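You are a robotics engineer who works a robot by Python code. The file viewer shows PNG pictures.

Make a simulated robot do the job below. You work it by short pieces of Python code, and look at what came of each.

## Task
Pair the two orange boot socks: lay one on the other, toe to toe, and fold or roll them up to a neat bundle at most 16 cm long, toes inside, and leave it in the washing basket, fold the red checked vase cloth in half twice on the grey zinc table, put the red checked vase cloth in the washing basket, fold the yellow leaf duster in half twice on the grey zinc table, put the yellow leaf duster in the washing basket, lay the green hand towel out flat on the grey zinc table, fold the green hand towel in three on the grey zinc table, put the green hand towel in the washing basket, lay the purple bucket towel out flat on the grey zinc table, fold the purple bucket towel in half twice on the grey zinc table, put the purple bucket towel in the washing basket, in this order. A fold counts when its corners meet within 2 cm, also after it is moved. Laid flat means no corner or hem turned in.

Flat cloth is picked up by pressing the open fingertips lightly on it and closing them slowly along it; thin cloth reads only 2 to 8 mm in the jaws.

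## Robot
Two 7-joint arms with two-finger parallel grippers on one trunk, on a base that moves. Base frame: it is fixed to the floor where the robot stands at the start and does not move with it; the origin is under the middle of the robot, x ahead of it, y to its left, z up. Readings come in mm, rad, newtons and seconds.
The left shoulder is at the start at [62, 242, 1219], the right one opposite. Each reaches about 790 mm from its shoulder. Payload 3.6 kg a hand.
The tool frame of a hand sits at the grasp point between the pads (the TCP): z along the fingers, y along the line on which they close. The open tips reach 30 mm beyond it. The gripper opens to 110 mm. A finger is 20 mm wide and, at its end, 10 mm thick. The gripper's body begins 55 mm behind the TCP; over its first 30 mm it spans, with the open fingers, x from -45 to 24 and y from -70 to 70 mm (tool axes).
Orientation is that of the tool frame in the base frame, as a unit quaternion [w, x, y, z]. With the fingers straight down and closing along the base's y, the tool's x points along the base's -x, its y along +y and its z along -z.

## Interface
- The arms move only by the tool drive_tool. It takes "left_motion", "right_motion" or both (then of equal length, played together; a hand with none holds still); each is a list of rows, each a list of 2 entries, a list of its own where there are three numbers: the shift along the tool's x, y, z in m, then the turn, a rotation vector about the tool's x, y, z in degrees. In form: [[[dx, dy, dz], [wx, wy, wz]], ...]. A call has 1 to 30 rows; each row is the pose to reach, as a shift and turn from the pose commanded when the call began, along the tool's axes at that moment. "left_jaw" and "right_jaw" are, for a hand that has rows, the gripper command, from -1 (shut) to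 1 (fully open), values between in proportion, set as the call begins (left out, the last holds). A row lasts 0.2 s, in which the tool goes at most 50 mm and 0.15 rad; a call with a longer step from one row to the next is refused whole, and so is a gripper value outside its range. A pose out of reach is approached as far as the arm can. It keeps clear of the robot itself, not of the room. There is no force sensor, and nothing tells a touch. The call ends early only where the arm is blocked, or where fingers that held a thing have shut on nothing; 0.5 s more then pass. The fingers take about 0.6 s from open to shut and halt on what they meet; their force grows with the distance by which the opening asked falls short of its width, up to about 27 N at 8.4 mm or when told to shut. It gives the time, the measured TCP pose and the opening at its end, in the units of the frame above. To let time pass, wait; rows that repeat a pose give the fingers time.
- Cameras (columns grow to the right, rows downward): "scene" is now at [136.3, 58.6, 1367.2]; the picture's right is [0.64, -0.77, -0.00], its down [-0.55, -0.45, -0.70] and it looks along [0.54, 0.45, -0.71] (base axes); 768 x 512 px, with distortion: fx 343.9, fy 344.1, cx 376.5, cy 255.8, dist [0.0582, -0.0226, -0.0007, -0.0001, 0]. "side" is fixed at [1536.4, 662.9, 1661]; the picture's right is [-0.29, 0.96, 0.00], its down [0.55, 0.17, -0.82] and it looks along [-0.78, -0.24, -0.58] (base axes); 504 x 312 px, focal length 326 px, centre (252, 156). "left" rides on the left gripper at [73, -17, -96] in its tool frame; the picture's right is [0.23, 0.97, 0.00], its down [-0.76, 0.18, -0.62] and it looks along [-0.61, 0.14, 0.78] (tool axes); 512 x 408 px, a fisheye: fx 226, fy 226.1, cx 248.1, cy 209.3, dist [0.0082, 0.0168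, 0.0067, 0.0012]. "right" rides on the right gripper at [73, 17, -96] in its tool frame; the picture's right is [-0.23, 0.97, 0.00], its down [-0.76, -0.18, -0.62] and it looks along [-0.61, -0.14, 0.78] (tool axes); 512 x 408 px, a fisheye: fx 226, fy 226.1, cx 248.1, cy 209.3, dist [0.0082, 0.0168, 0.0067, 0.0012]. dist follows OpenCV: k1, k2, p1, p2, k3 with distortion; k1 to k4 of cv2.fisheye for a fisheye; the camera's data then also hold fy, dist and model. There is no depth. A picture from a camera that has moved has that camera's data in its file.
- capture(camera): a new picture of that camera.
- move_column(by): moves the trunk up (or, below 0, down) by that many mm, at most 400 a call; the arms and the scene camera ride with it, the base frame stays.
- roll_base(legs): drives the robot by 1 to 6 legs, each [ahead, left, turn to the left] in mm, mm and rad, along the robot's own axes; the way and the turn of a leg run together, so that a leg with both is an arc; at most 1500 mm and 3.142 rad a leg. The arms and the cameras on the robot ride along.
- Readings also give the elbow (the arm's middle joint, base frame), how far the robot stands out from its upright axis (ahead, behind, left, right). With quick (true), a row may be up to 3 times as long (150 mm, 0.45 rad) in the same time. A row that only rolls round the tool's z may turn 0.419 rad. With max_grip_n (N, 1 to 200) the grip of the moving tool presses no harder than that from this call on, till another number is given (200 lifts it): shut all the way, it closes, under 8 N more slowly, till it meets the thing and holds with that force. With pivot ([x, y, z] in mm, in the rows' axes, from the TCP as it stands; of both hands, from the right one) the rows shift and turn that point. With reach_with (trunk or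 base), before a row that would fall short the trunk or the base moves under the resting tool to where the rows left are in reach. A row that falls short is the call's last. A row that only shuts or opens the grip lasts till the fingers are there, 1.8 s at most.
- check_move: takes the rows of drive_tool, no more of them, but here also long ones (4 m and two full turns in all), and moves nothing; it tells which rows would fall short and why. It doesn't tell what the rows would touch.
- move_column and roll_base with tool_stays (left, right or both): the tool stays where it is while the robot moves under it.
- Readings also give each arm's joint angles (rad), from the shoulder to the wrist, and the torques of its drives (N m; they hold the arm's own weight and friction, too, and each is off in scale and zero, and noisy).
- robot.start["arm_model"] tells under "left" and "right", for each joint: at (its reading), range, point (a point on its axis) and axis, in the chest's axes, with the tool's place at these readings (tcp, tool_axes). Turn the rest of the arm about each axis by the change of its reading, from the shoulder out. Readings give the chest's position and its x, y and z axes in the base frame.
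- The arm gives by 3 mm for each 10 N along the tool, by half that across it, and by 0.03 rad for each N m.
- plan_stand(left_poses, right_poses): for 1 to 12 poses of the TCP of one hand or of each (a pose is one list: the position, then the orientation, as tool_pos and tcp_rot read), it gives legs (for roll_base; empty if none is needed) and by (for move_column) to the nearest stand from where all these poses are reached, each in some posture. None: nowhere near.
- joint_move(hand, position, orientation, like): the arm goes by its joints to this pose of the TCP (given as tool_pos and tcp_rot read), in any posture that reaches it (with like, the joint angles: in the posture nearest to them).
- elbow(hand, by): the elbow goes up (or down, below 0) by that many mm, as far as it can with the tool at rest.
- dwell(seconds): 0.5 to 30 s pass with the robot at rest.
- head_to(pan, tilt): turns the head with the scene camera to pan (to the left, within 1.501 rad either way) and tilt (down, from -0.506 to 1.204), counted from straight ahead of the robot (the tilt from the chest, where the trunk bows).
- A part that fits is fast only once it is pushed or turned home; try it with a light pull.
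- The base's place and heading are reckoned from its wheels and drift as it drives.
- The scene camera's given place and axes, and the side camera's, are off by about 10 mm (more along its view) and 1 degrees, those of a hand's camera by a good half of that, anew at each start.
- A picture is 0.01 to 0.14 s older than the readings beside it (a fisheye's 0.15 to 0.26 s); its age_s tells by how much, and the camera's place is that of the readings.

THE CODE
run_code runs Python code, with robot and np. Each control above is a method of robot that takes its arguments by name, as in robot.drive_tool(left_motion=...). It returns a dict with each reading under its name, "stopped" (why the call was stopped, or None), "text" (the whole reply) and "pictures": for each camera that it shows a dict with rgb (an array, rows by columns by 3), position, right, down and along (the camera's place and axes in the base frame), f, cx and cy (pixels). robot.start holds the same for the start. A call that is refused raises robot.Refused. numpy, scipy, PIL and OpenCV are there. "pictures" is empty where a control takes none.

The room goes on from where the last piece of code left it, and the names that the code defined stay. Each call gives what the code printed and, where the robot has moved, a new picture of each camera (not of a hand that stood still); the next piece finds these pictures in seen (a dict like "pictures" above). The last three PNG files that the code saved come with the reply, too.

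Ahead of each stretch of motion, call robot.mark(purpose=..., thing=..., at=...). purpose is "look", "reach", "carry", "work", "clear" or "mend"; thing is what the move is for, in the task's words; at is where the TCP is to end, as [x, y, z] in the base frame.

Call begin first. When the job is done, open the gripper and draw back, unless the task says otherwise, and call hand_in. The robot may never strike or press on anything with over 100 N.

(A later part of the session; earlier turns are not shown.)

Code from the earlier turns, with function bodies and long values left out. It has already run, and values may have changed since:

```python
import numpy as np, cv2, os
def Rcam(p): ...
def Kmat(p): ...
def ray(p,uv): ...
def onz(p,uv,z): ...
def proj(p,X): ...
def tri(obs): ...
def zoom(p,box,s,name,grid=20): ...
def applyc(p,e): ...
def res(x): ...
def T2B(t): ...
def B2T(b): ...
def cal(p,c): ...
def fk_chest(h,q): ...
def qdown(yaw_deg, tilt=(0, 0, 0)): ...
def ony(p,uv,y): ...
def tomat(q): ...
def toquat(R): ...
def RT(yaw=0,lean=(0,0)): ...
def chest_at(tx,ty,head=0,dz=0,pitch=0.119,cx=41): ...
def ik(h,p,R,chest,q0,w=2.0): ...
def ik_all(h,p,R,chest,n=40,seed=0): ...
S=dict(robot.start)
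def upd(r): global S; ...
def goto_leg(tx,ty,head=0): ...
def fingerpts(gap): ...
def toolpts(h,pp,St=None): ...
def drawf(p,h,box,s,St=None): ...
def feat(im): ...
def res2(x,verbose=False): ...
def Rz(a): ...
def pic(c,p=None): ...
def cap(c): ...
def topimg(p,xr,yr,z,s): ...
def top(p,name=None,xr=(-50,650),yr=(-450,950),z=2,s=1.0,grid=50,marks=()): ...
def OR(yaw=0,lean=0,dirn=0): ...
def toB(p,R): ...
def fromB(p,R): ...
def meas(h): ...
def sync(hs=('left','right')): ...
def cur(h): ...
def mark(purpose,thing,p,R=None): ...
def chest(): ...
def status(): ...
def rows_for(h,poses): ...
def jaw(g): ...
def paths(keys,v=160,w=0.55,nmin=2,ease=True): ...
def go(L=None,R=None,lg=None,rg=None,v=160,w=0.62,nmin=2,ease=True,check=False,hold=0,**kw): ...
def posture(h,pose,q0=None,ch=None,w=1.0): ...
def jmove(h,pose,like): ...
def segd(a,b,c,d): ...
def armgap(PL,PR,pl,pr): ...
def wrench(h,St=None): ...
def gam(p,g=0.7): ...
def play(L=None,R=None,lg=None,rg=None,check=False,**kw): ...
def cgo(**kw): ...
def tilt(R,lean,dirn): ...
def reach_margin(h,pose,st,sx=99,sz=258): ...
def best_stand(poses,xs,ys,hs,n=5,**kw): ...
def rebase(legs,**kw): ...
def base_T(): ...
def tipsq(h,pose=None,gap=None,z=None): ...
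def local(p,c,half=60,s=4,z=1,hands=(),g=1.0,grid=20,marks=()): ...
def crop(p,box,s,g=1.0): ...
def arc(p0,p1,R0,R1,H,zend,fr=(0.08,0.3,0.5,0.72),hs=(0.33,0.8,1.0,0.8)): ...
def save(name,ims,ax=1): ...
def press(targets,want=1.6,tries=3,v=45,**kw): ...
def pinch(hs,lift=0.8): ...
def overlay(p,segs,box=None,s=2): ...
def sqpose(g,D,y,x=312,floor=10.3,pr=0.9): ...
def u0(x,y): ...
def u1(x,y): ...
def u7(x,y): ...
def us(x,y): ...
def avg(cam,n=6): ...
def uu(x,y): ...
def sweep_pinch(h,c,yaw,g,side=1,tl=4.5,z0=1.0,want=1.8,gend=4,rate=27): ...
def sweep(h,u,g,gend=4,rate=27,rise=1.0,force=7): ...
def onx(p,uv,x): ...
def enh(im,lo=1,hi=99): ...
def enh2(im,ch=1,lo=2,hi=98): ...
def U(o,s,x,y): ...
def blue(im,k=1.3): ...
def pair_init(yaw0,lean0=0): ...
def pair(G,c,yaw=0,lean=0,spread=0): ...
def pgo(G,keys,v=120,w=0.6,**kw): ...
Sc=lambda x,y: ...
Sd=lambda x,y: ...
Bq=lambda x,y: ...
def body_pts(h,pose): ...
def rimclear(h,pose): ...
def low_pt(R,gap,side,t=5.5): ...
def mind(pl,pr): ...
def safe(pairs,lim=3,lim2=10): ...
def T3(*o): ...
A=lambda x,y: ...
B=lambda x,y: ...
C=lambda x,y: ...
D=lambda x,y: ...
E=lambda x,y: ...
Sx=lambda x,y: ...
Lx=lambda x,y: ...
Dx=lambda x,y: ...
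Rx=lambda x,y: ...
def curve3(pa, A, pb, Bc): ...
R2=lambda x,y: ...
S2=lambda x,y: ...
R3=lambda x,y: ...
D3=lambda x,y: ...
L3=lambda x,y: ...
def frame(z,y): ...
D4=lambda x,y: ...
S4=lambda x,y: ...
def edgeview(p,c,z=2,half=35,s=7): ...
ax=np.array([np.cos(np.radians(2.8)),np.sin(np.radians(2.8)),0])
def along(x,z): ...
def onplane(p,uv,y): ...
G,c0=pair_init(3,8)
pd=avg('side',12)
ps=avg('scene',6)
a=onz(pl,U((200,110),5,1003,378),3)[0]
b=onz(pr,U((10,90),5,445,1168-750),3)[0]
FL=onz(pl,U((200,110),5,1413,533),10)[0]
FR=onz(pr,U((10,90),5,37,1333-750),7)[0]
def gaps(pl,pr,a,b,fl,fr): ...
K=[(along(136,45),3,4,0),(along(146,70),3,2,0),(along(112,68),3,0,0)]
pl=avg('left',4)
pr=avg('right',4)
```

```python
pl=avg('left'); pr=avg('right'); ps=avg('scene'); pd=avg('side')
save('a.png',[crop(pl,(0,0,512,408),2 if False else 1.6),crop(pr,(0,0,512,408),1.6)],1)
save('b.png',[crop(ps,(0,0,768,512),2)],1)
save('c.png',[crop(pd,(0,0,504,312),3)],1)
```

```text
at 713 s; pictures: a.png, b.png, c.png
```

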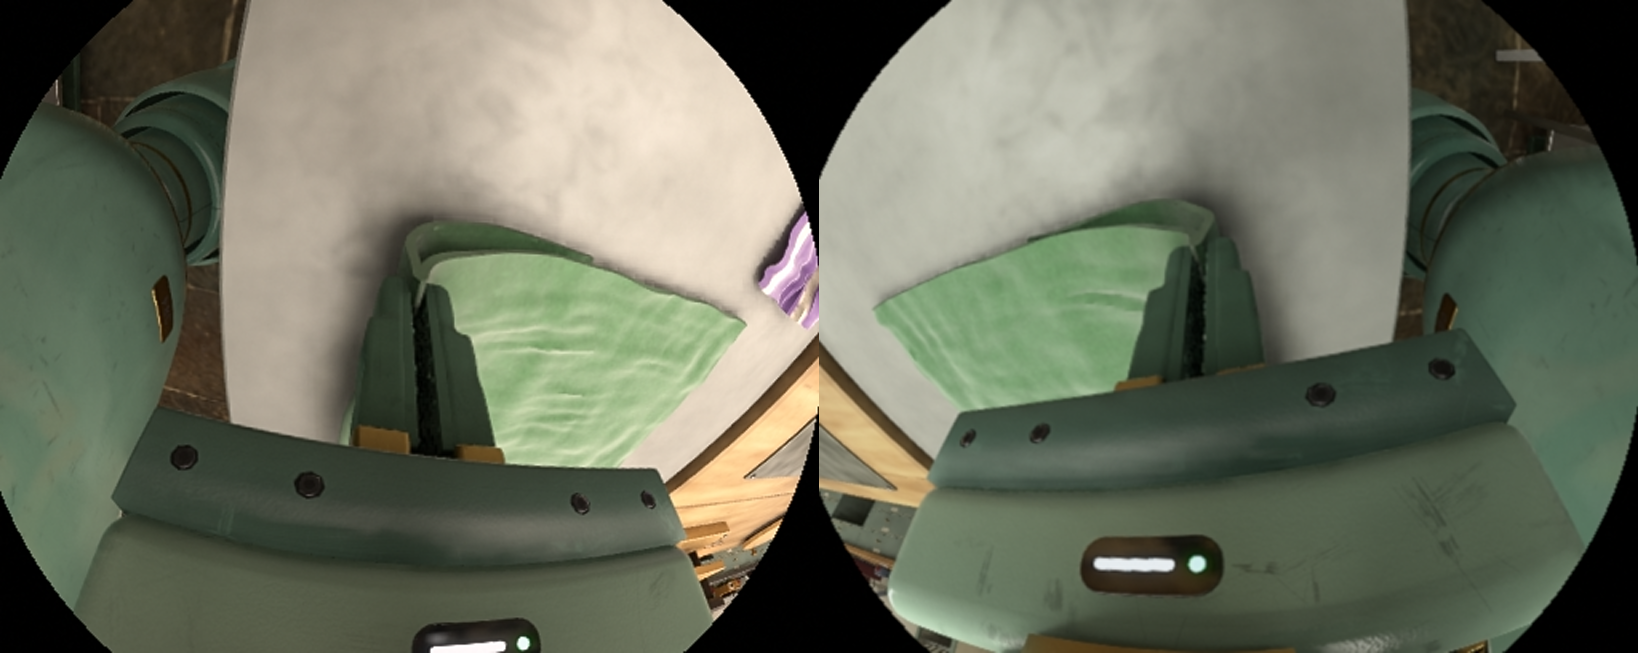

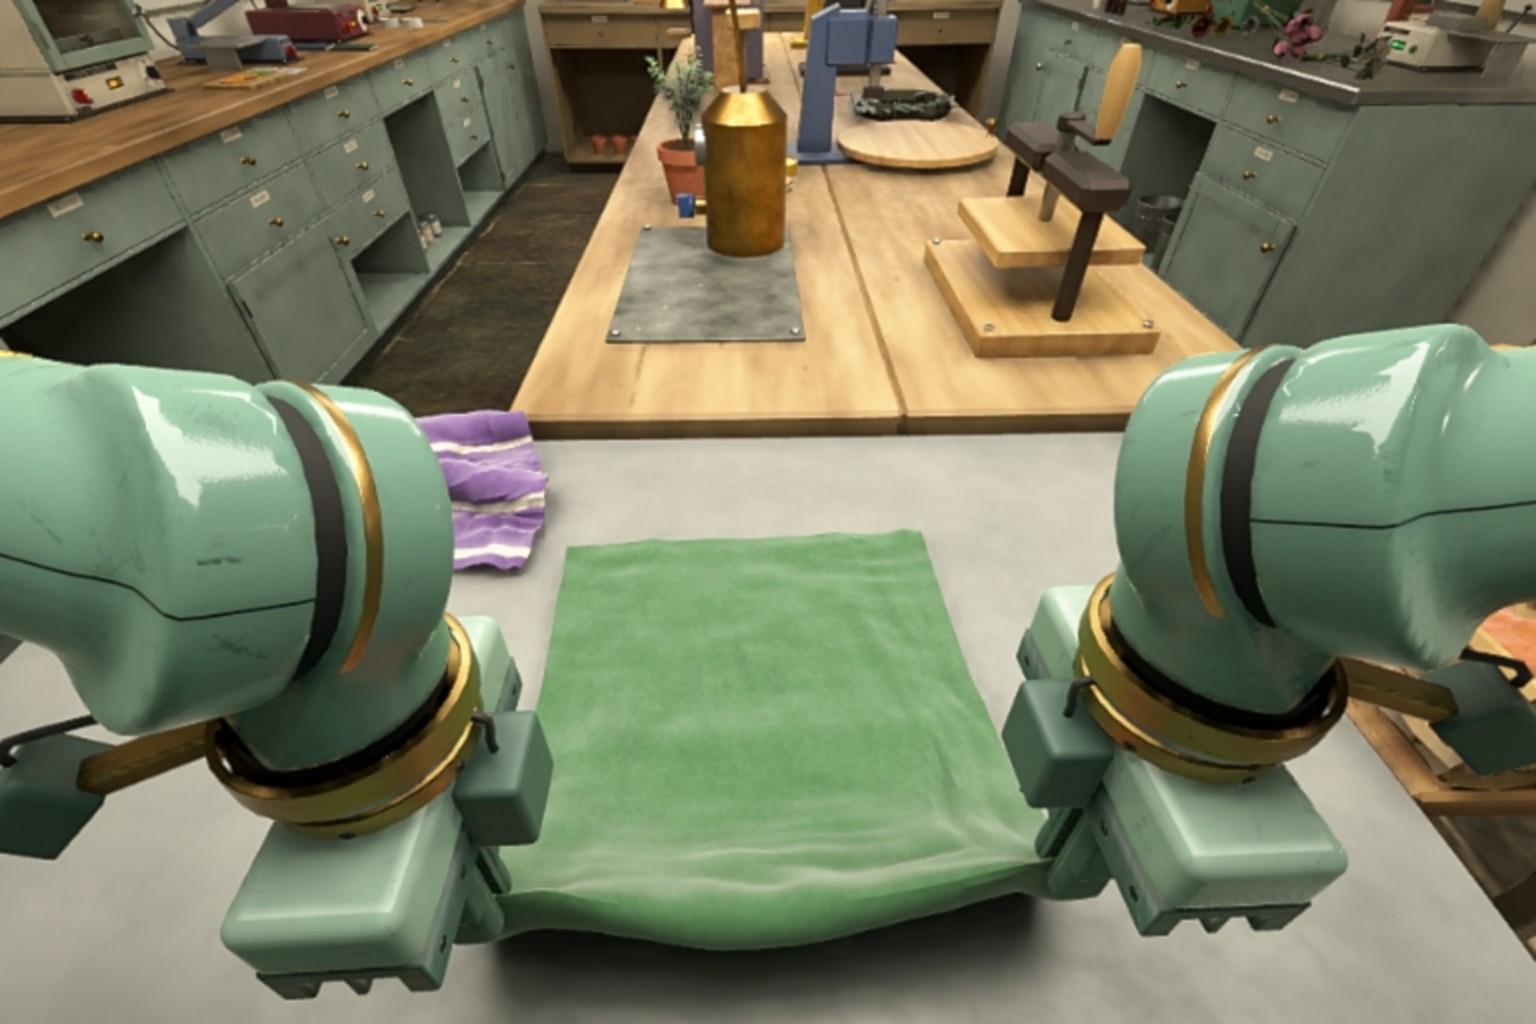

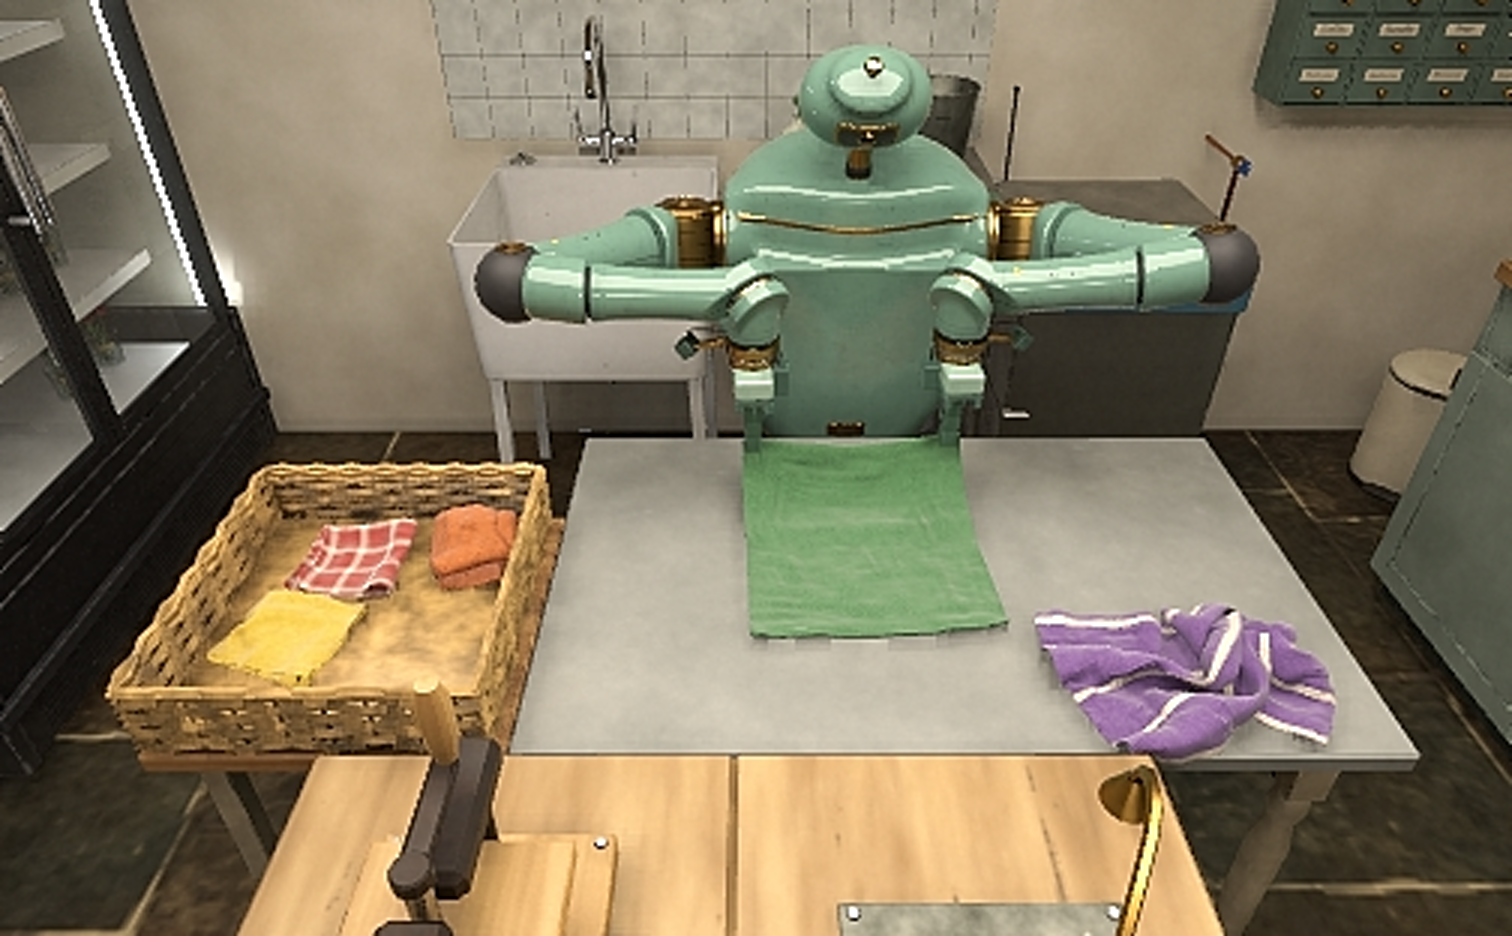

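```python
gaps(pl,pr,U((200,90),5,852,355),U((10,70),5,603,1145-750),U((200,90),5,1335,567),U((10,70),5,117,1367-750))
a=crop(pl,(230,110,490,240),5); b=crop(pr,(20,100,280,230),5)
save('a.png',[a,b],0)
```

```text
[217.5 529.6   3. ] [231.  232.3   3. ] [401.2 535.9  10. ] [415.7 241.6   7. ] gap 185.2 185.7
at 713 s; pictures: a.png
```

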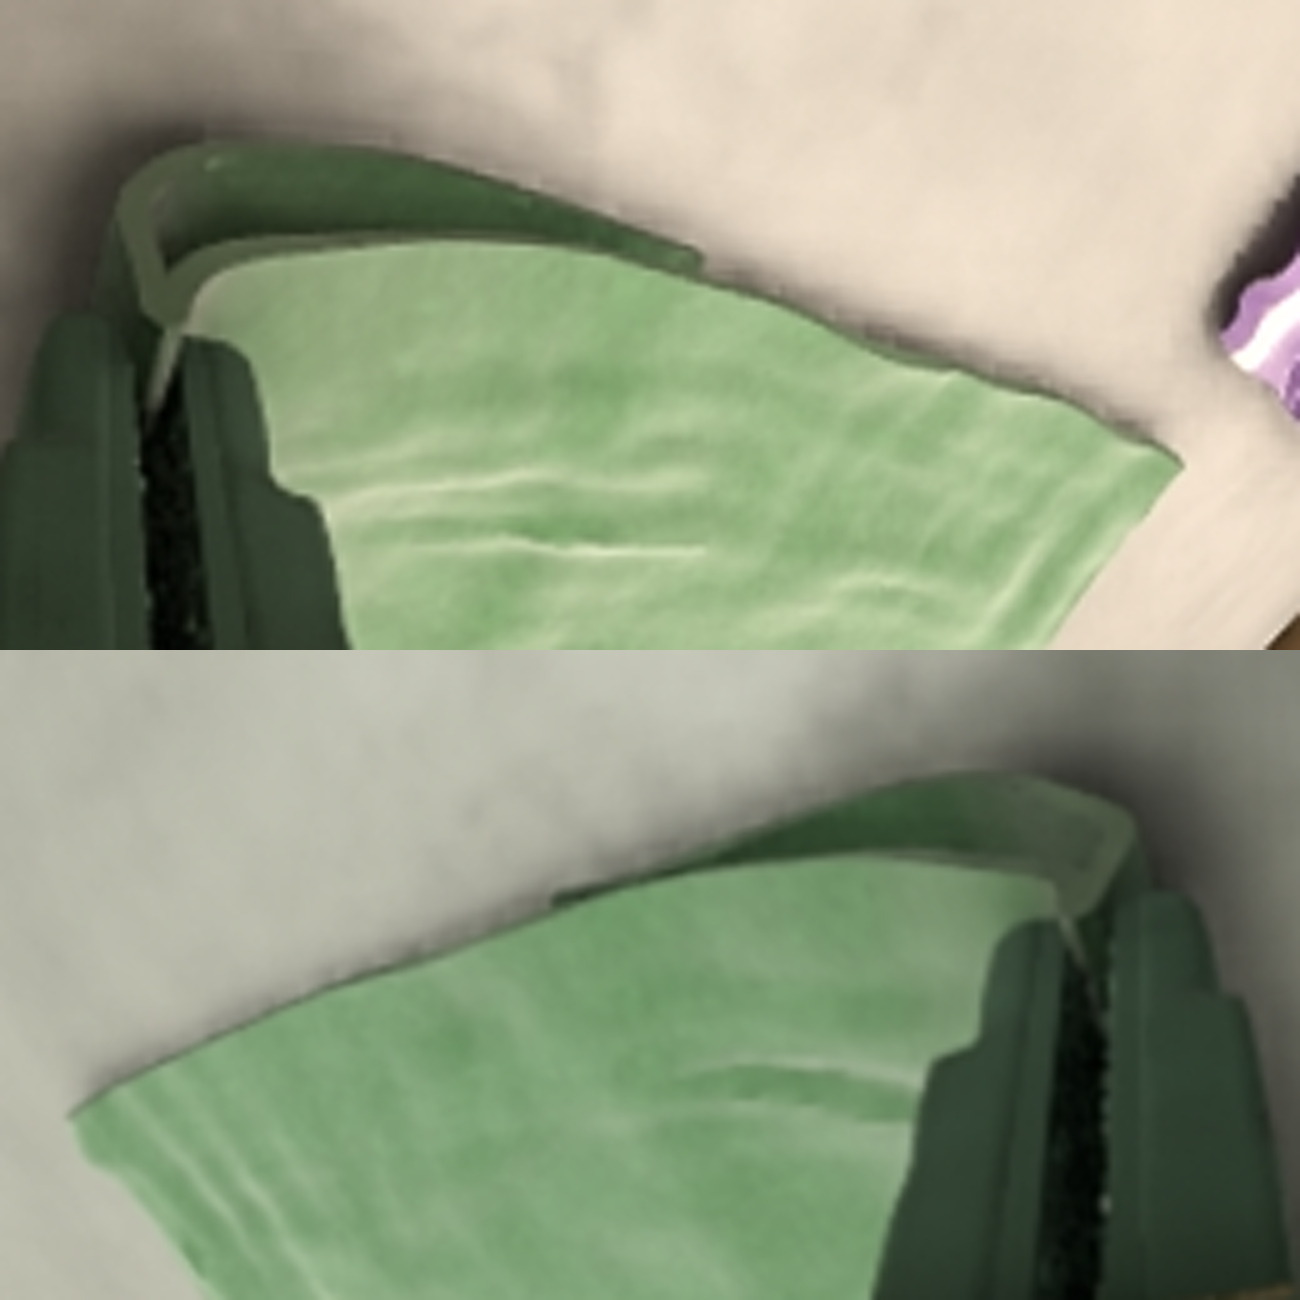

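```python
print(G['d'],c0,ax)
cl,cr=cur('left'),cur('right'); print(cl[0],cr[0],np.linalg.norm(cl[0]-cr[0]), 2*np.linalg.norm(G['d']))
b=base_T(); print(b)
for x,z,l in [(258,180,0),(258,180,8),(100,10,-8),(90,10,-8),(85,10,-10),(100,10,0)]:
    P=pair(G,along(x,z),3,l,0)
    print(x,z,l,[reach_margin(h,p,b,99,258) for h,p in zip(('left','right'),P)])
```

```text
[ -0.65455629 132.62944783   0.        ] [317.92841394 385.30795574 179.16267531] [0.99880614 0.04884977 0.        ]
[104.65090202 507.66182707  68.        ] [119.84079846 242.83497317  68.        ] 265.2621260273155 265.2621260273155
[-230.4  390.2   -0.4]
258 180 0 [np.float64(166.85483884487383), np.float64(152.38292686705034)]
258 180 8 [np.float64(150.58054136535384), np.float64(163.73435254524577)]
100 10 -8 [np.float64(38.67664441179079), np.float64(46.868909555057996)]
90 10 -8 [np.float64(29.993041302985148), np.float64(37.35541074041066)]
85 10 -10 [np.float64(32.34883022810135), np.float64(39.94621722440775)]
100 10 0 [np.float64(12.198045121045652), np.float64(17.569810718326323)]
at 713 s; pictures: none, as the robot has not moved
```

```python
print(S['time'] if 'time' in S else list(S.keys()))
mark('mend','green hand towel',pair(G,along(260,180),3,0,0)[0][0])
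pgo(G,[(along(165,105),3,0,0),(along(235,158),3,0,1),(along(260,180),3,0,2)],v=130)
status()
pl=avg('left'); pr=avg('right'); ps=avg('scene'); pd=avg('side')
save('a.png',[crop(pl,(130,60,430,300),2.8,0.8),crop(pr,(80,60,380,300),2.8,0.8)],1)
save('b.png',[crop(ps,(180,150,580,450),2.2),crop(pd,(220,80,370,230),4.4)],1)
```

```text
['stopped', 'text', 't', 'left_tool_pos', 'left_tcp_rot', 'left_finger_gap', 'left_joint angles', 'left_joint torques', 'left_elbow', 'right_tool_pos', 'right_tcp_rot', 'right_finger_gap', 'right_joint angles', 'right_joint torques', 'right_elbow', 'trunk travel left (down, up)', 'robot x, y, heading', 'stands out', 'chest position', 'chest axes', 'head pan, tilt', 'pictures', 'arm_model', 'the left hand was carried 16.0 mm aside', "left joints allow a turn about the tool's z of", "right joints allow a turn about the tool's z of"]
left tip [253.  514.6 180. ] err [ 0.6 -1.3  0. ] rot [ 0.4 -0.1  0.2] gap 4.2 q [ 2.22  0.56 -1.69  1.75  2.62 -2.    0.3 ] tau [13.1  0.5  4.5 -2.1 -0.   0.1  0.2] el [120. 769. 375.]
right tip [267.6 249.2 180.2] err [-0.1  0.1  0.2] rot [-0.  -0.5 -0.1] gap 4.2 q [ 2.13  0.57 -1.58  1.7   2.61 -2.11  0.26] tau [13.9 -0.3  7.5 -2.1 -0.2  0.1  0. ] el [125.   2. 353.]
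at 716 s; pictures: scene, right, left, side, a.png, b.png
```

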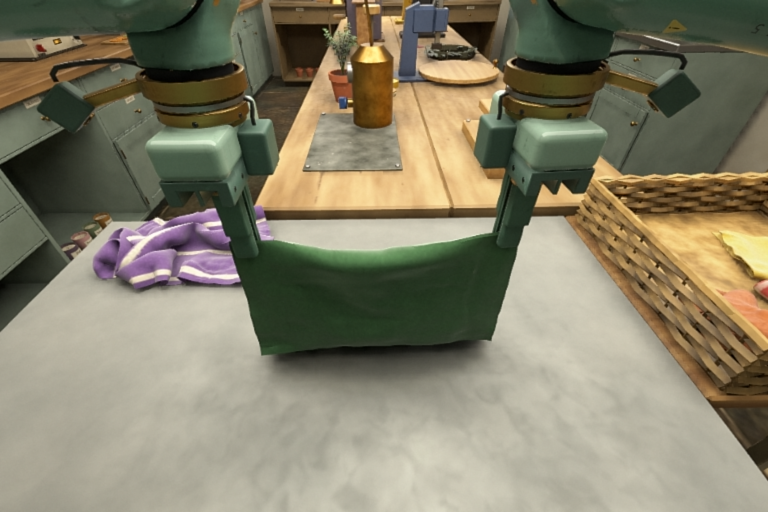

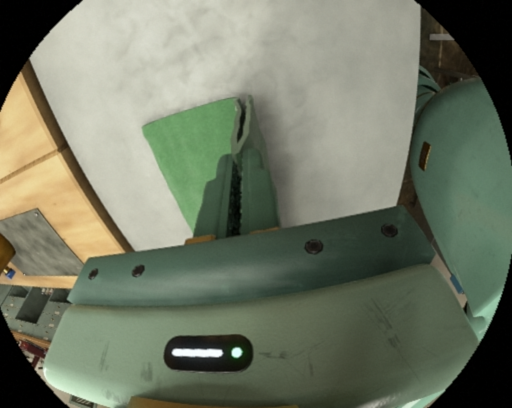

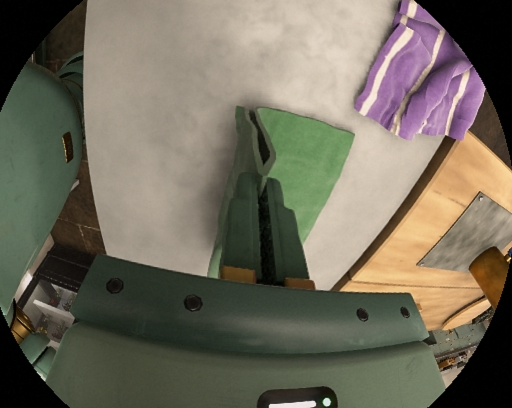

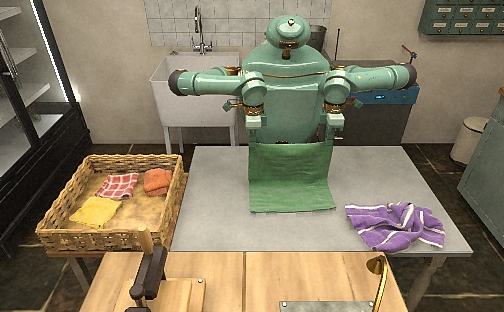

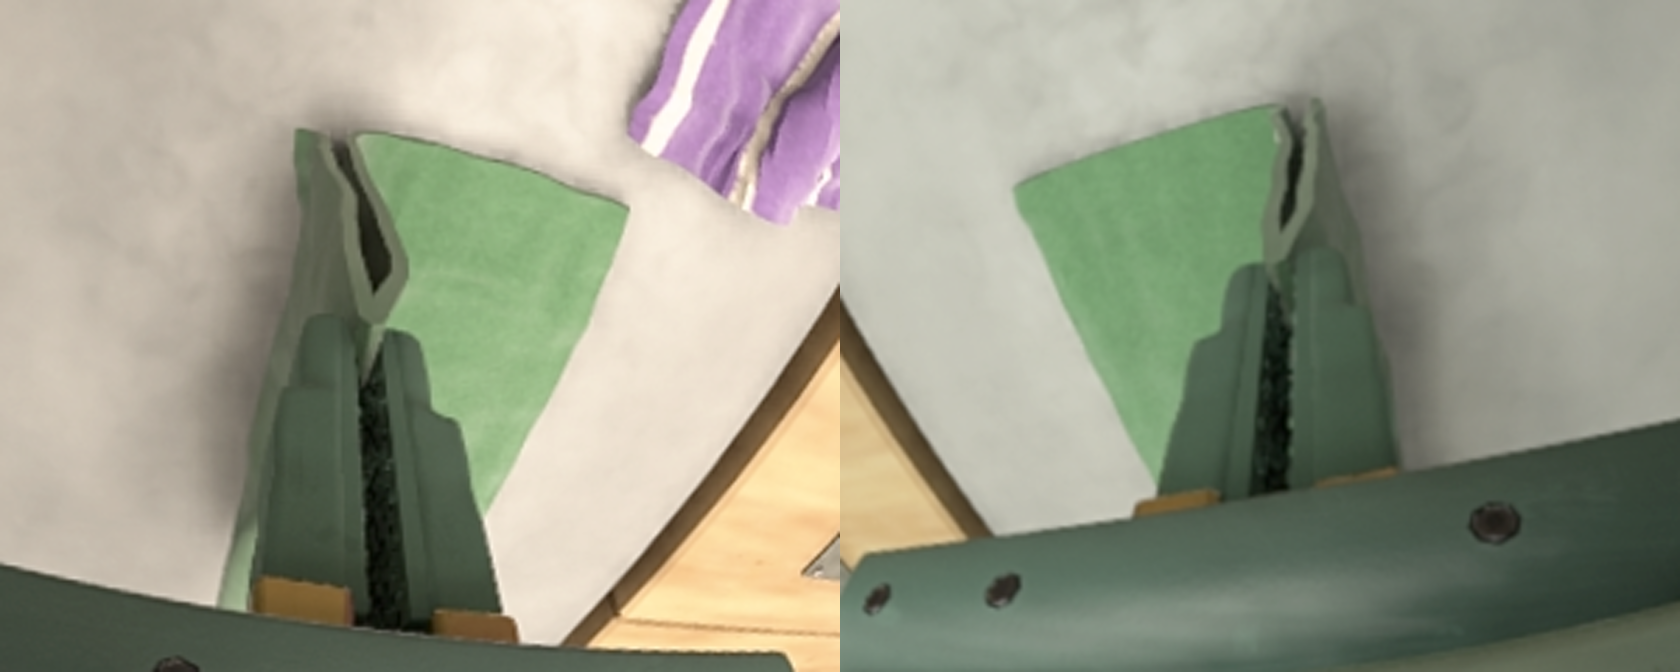

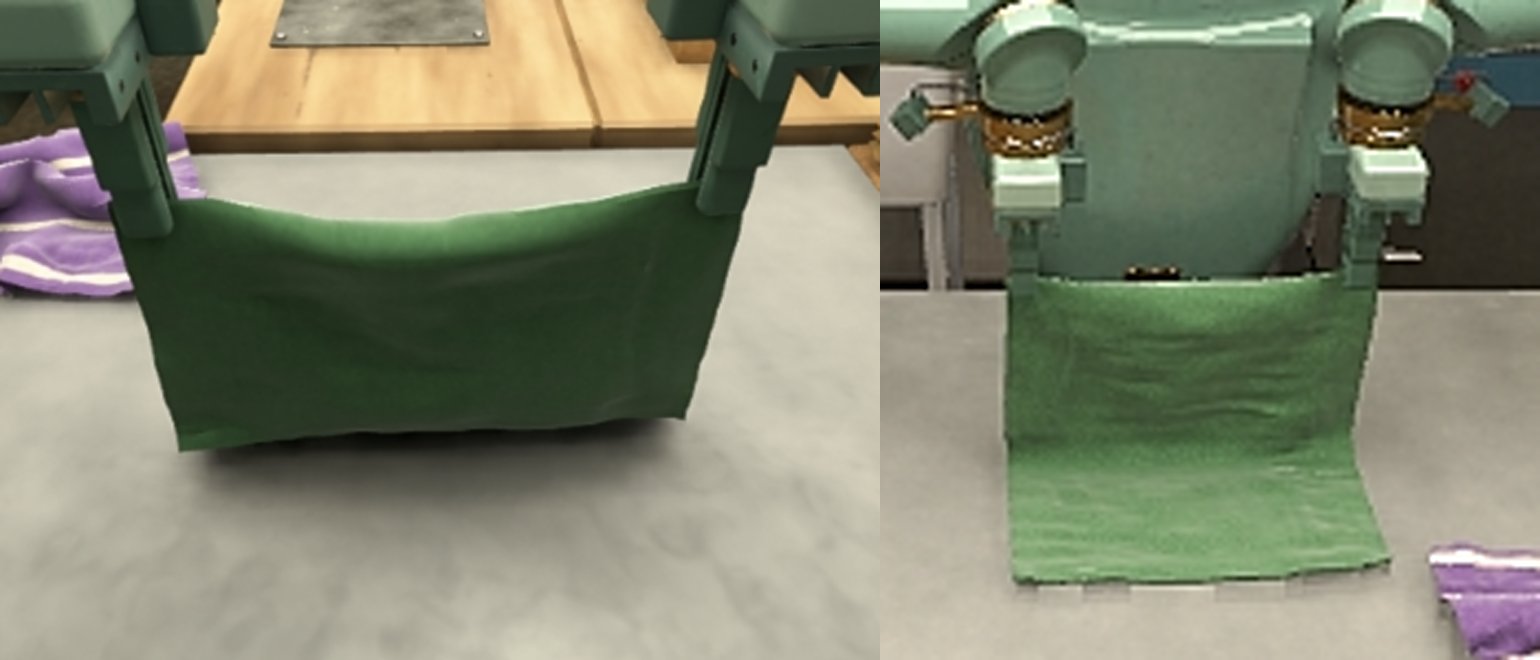

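```python
print('L',T3((ps,U((180,150),2.2,180,449)),(pl,U((130,60),2.8,297,129))))
print('R',T3((ps,U((180,150),2.2,685,417)),(pr,U((80,60),2.8,1316-840,99))))
print('farL',onz(pl,U((130,60),2.8,629,209),10),'farR',onz(pr,U((80,60),2.8,1016-840,189),7))
for u in [(200,449),(250,444),(300,438),(400,432),(500,430),(600,424),(650,418)]:
    print(u,onz(ps,U((180,150),2.2,*u),20).round(0))
print('bendL',onz(pl,U((130,60),2.8,362,134),10),'bendR',onz(pr,U((80,60),2.8,1278-840,105),10))
save('a.png',[crop(pl,(210,85,310,185),8,0.8),crop(pr,(190,80,290,180),8,0.8)],1)
save('b.png',[crop(ps,(245,315,510,370),6,0.6)],1)
```

```text
L (array([230.4, 527.4,  30.5]), array([0.5, 0.5]))
R (array([256.2, 232.9,  19.7]), array([1., 1.]))
farL [[397.05525966 537.1175719   10.        ]] farR [[415.37576122 242.66594786   7.        ]]
(200, 449) [[237. 520.  20.]]
(250, 444) [[240. 491.  20.]]
(300, 438) [[244. 462.  20.]]
(400, 432) [[247. 404.  20.]]
(500, 430) [[247. 344.  20.]]
(600, 424) [[251. 284.  20.]]
(650, 418) [[255. 253.  20.]]
bendL [[258.83714502 528.78538216  10.        ]] bendR [[274.58966191 234.87396789  10.        ]]
at 716 s; pictures: a.png, b.png
```

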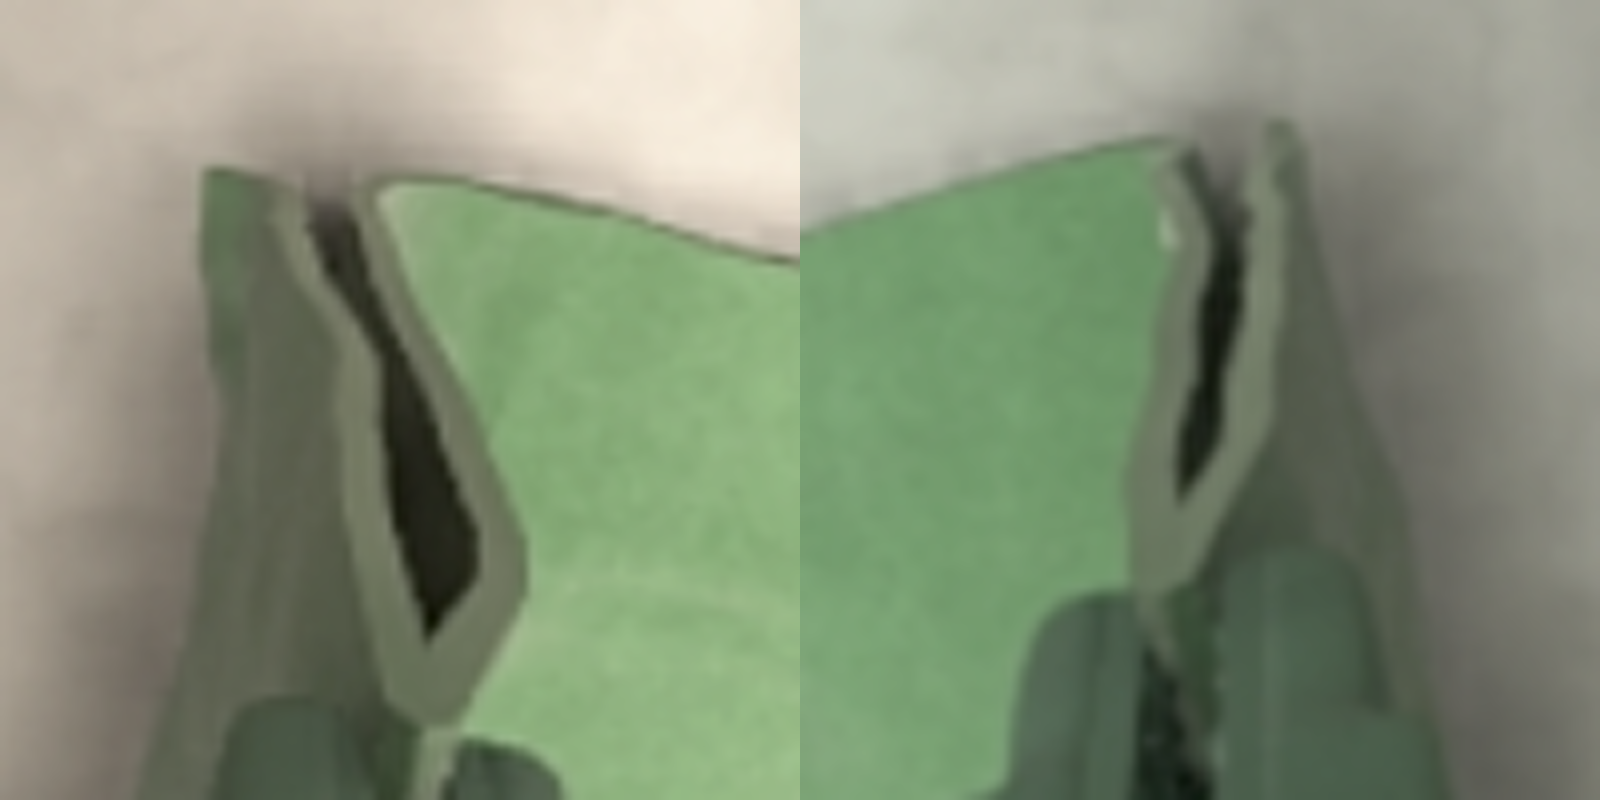

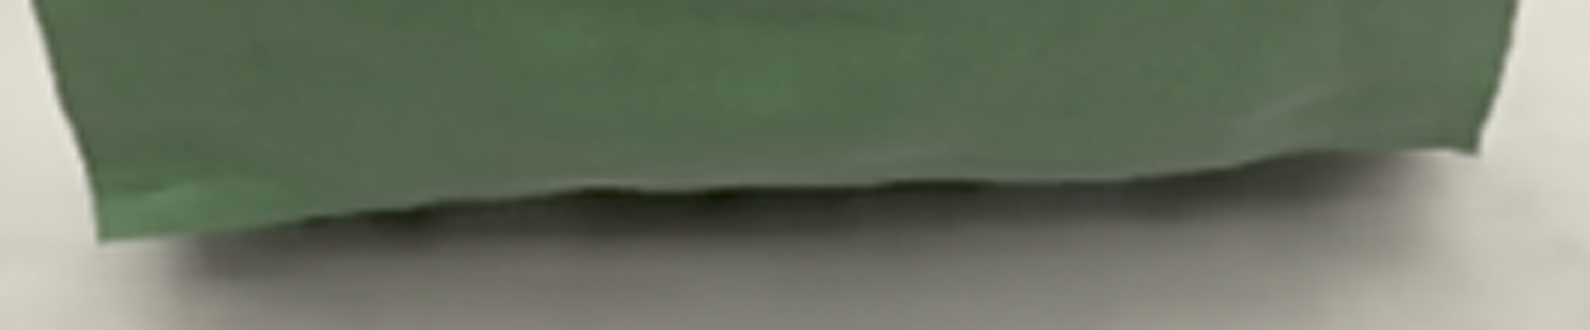

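```python
mark('work','green hand towel',pair(G,along(90,10),3,-6,0)[0][0])
pgo(G,[(along(245,161),3,0,2),(along(212,139),3,0,2),(along(190,119),3,0,1)],v=90)
status()
pl=avg('left'); pr=avg('right'); ps=avg('scene')
save('a.png',[crop(pl,(190,70,390,230),4,0.8),crop(pr,(100,70,300,230),4,0.8)],1)
save('b.png',[crop(ps,(200,250,560,420),4.4,0.7)],1)
```

```text
left tip [182.9 510.9 118.6] err [ 0.4 -1.1 -0.4] rot [ 0.3 -0.1  0.2] gap 4.2 q [ 2.13  0.64 -1.68  2.1   2.44 -1.84  0.49] tau [11.2 -0.3  4.5 -2.4  0.1 -0.  -0. ] el [118. 792. 347.]
right tip [198.1 246.6 117.8] err [ 0.3  0.4 -1.2] rot [-0.1 -0.4 -0.3] gap 4.2 q [ 2.04  0.68 -1.6   2.06  2.45 -1.95  0.4 ] tau [12.  -1.   7.  -1.7 -0.2  0.1  0. ] el [115. -30. 325.]
at 718 s; pictures: scene, right, left, side, a.png, b.png
```

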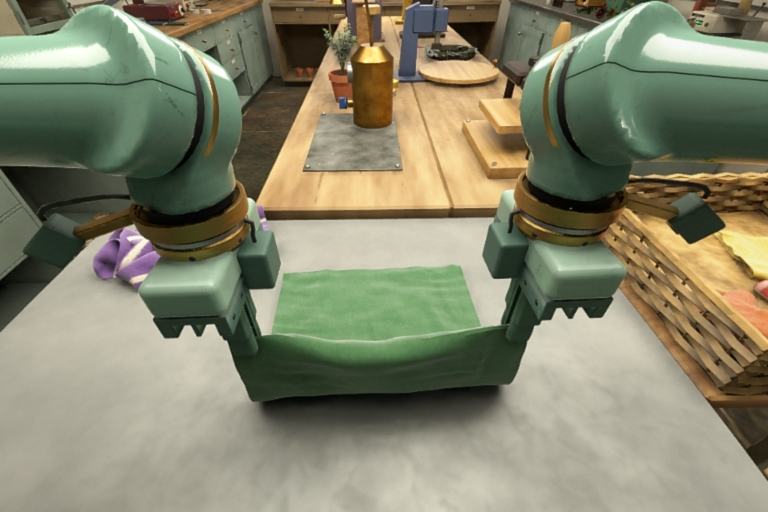

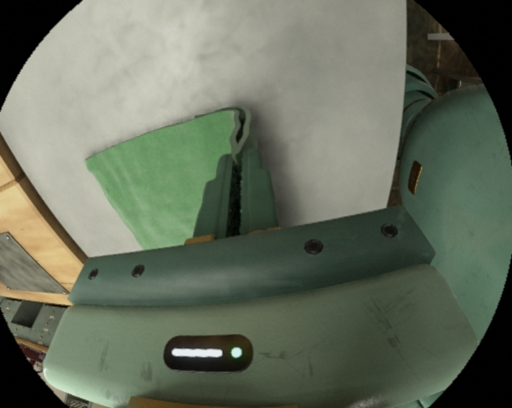

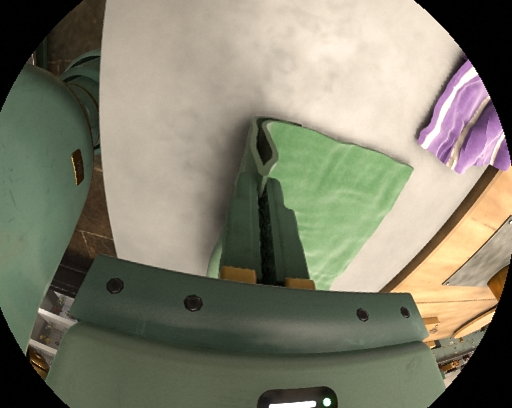

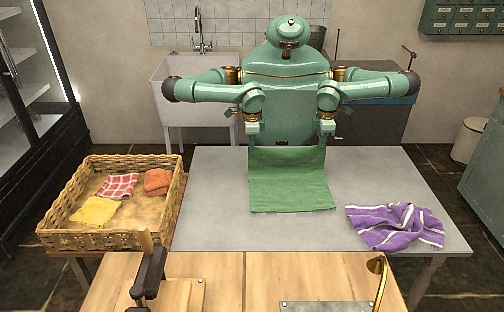

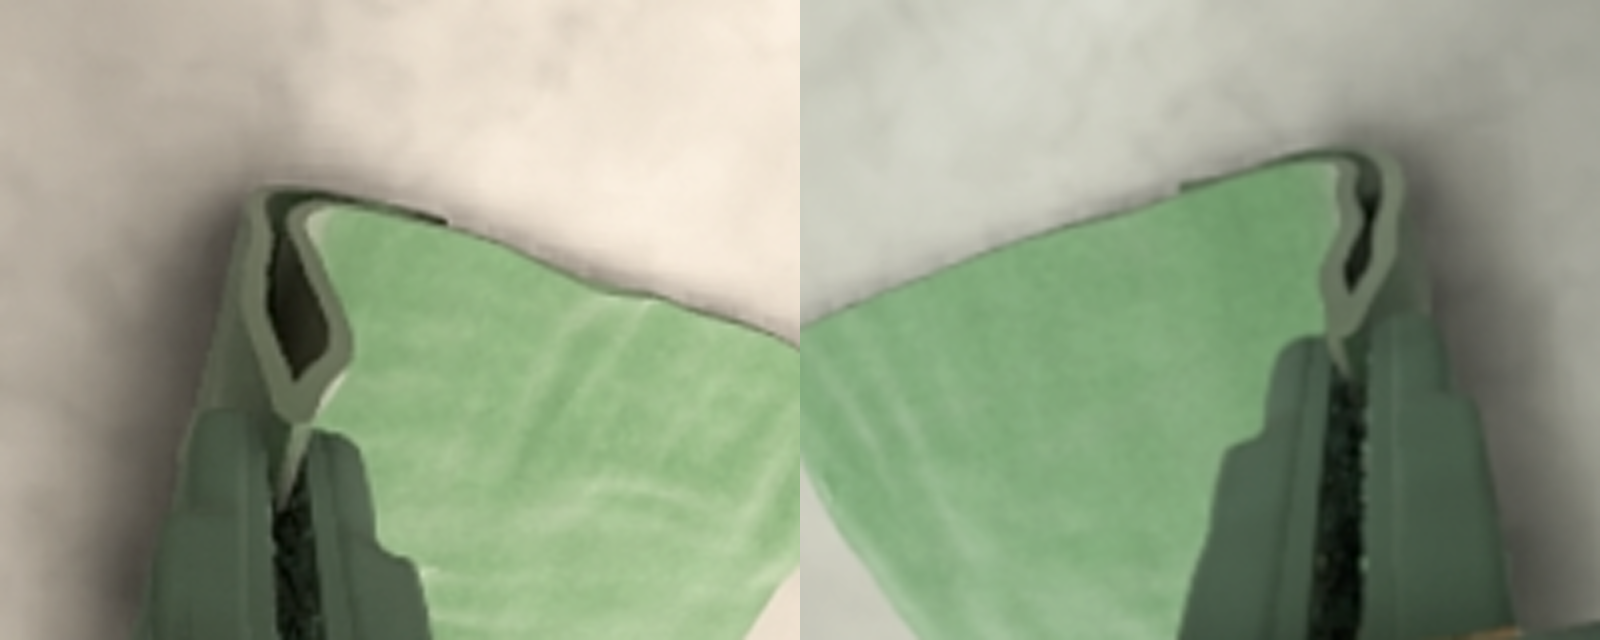

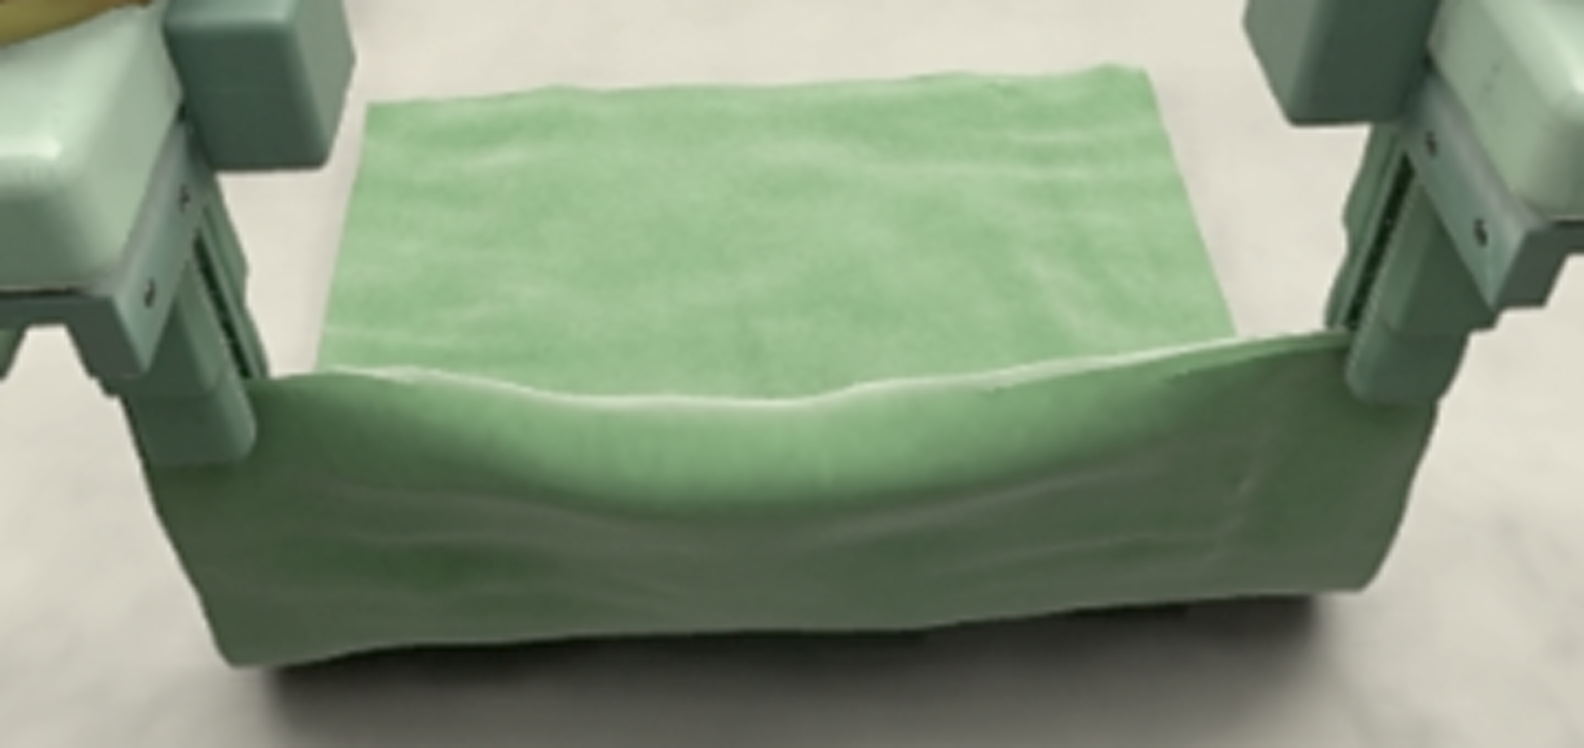

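```python
gaps(pl,pr,U((190,70),4,446,219),U((100,70),4,1181-800,185),(413.5,168.5),(85,160))
save('a.png',[crop(pl,(280,105,430,190),10,0.8),crop(pr,(70,95,220,180),10,0.8)],0)
```

```text
[231.7 531.8   3. ] [248.8 232.7   3. ] [399.5 536.4  10. ] [416.4 242.4   7. ] gap 169.2 168.6
at 718 s; pictures: a.png
```

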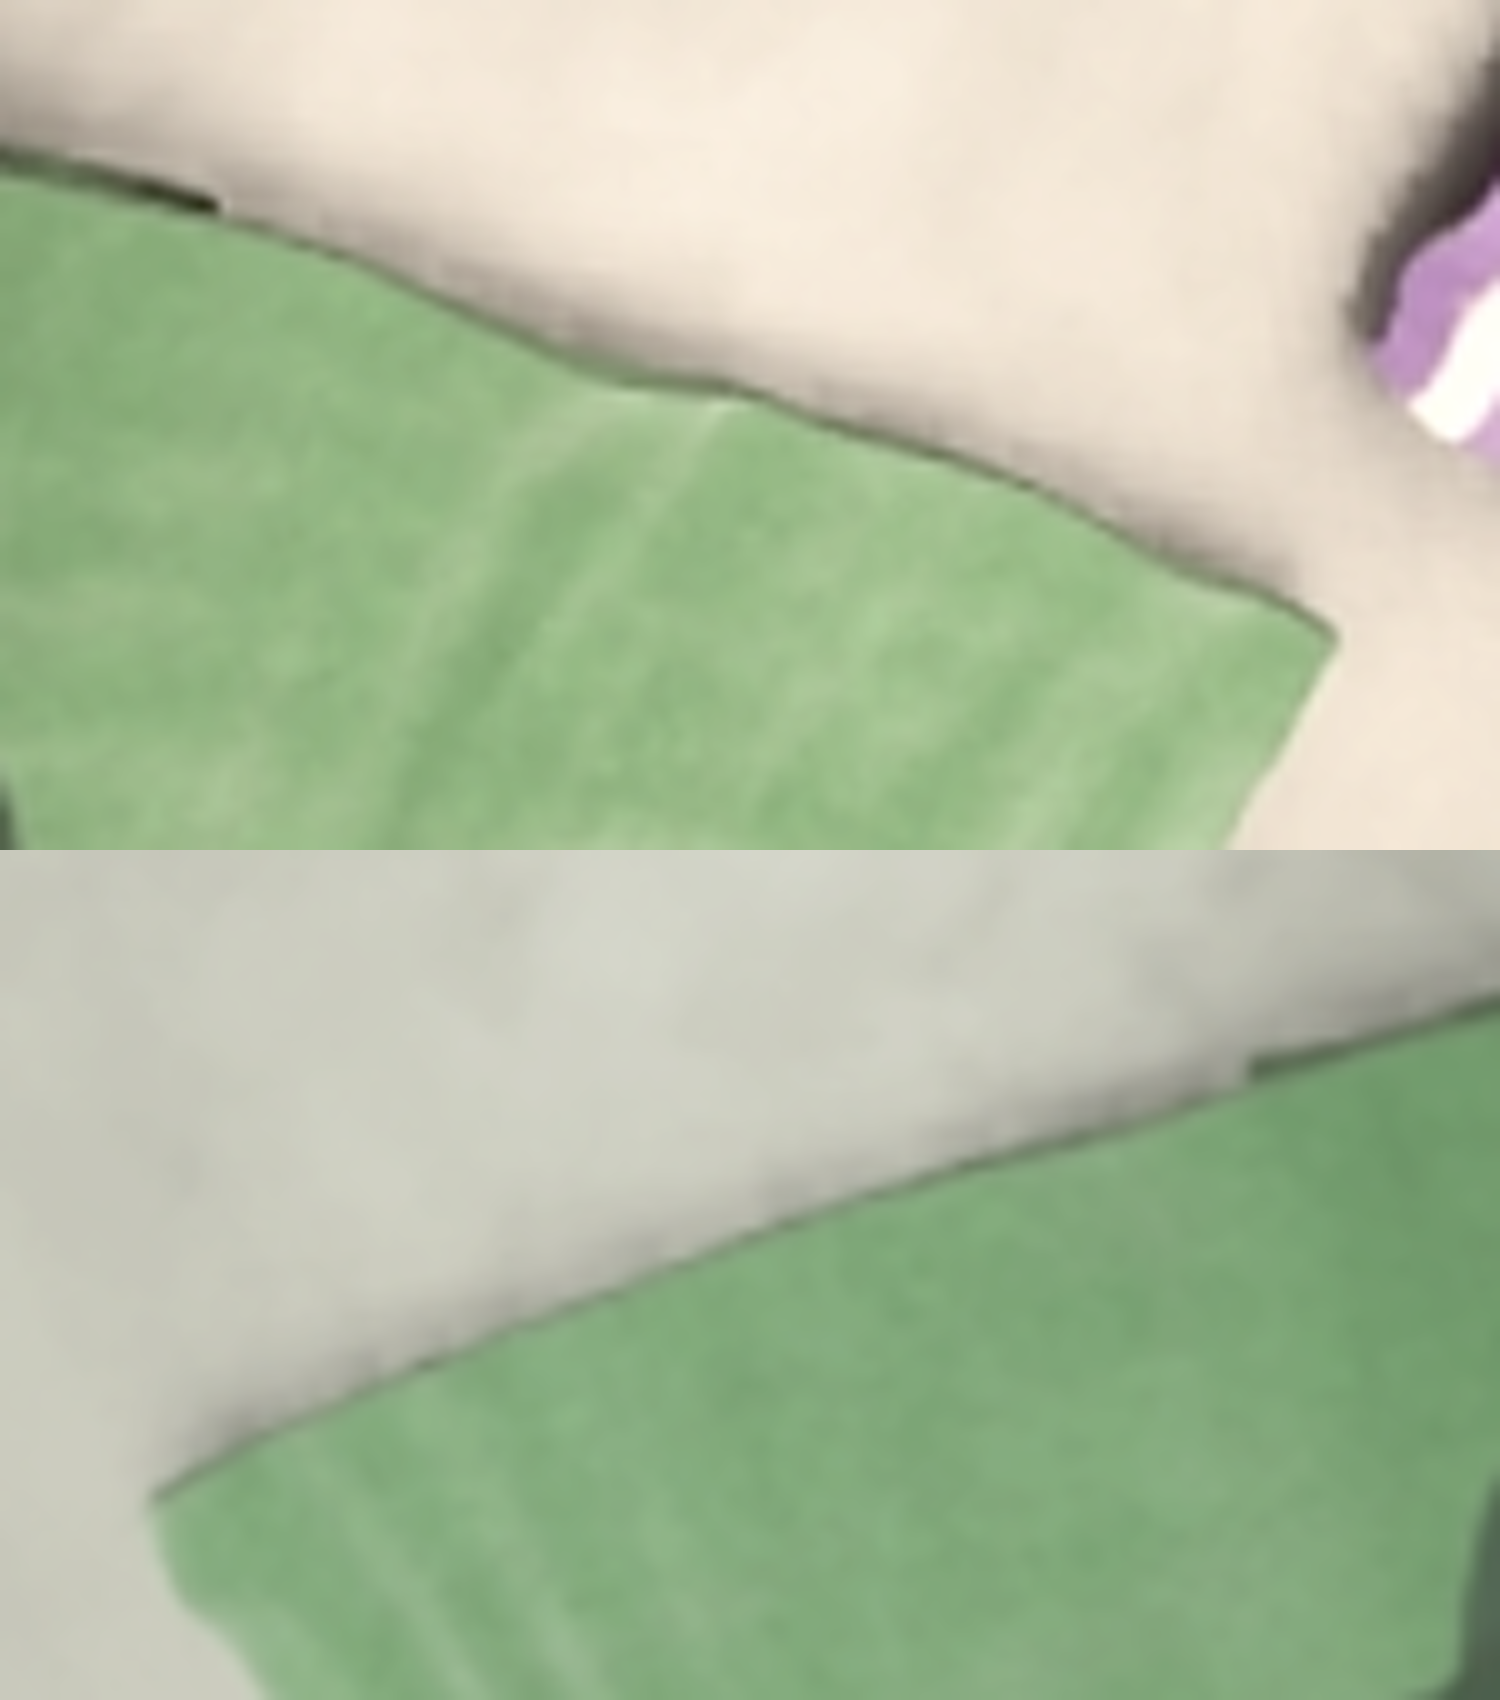

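```python
pgo(G,[(along(140,68),3,0,0),(along(106,28),3,-3,0),(along(92,10),3,-4,0)],v=110)
status()
pl=avg('left'); pr=avg('right'); ps=avg('scene')
save('a.png',[crop(pl,(190,110,512,300),2.6,0.8),crop(pr,(0,110,322,300),2.6,0.8)],1)
save('b.png',[crop(ps,(180,240,580,512),4,0.8)],1)
```

```text
left tip [ 84.2 505.6  10.3] err [-0.5 -1.   0.3] rot [-0.1 -0.   0.4] gap 4.2 q [ 1.9   0.63 -1.8   2.42  2.07 -1.64  0.73] tau [ 9.6  0.4  3.5  0.  -0.   0.2  0. ] el [133. 789. 283.]
right tip [100.  243.8  10.6] err [0.2 1.9 0.6] rot [ 0.3  0.1 -0.2] gap 4.4 q [ 1.81  0.74 -1.71  2.4   2.12 -1.77  0.59] tau [ 9.3 -0.6  4.9 -0.7 -0.4  0.1  0. ] el [112. -44. 261.]
at 720 s; pictures: scene, right, left, side, a.png, b.png
```

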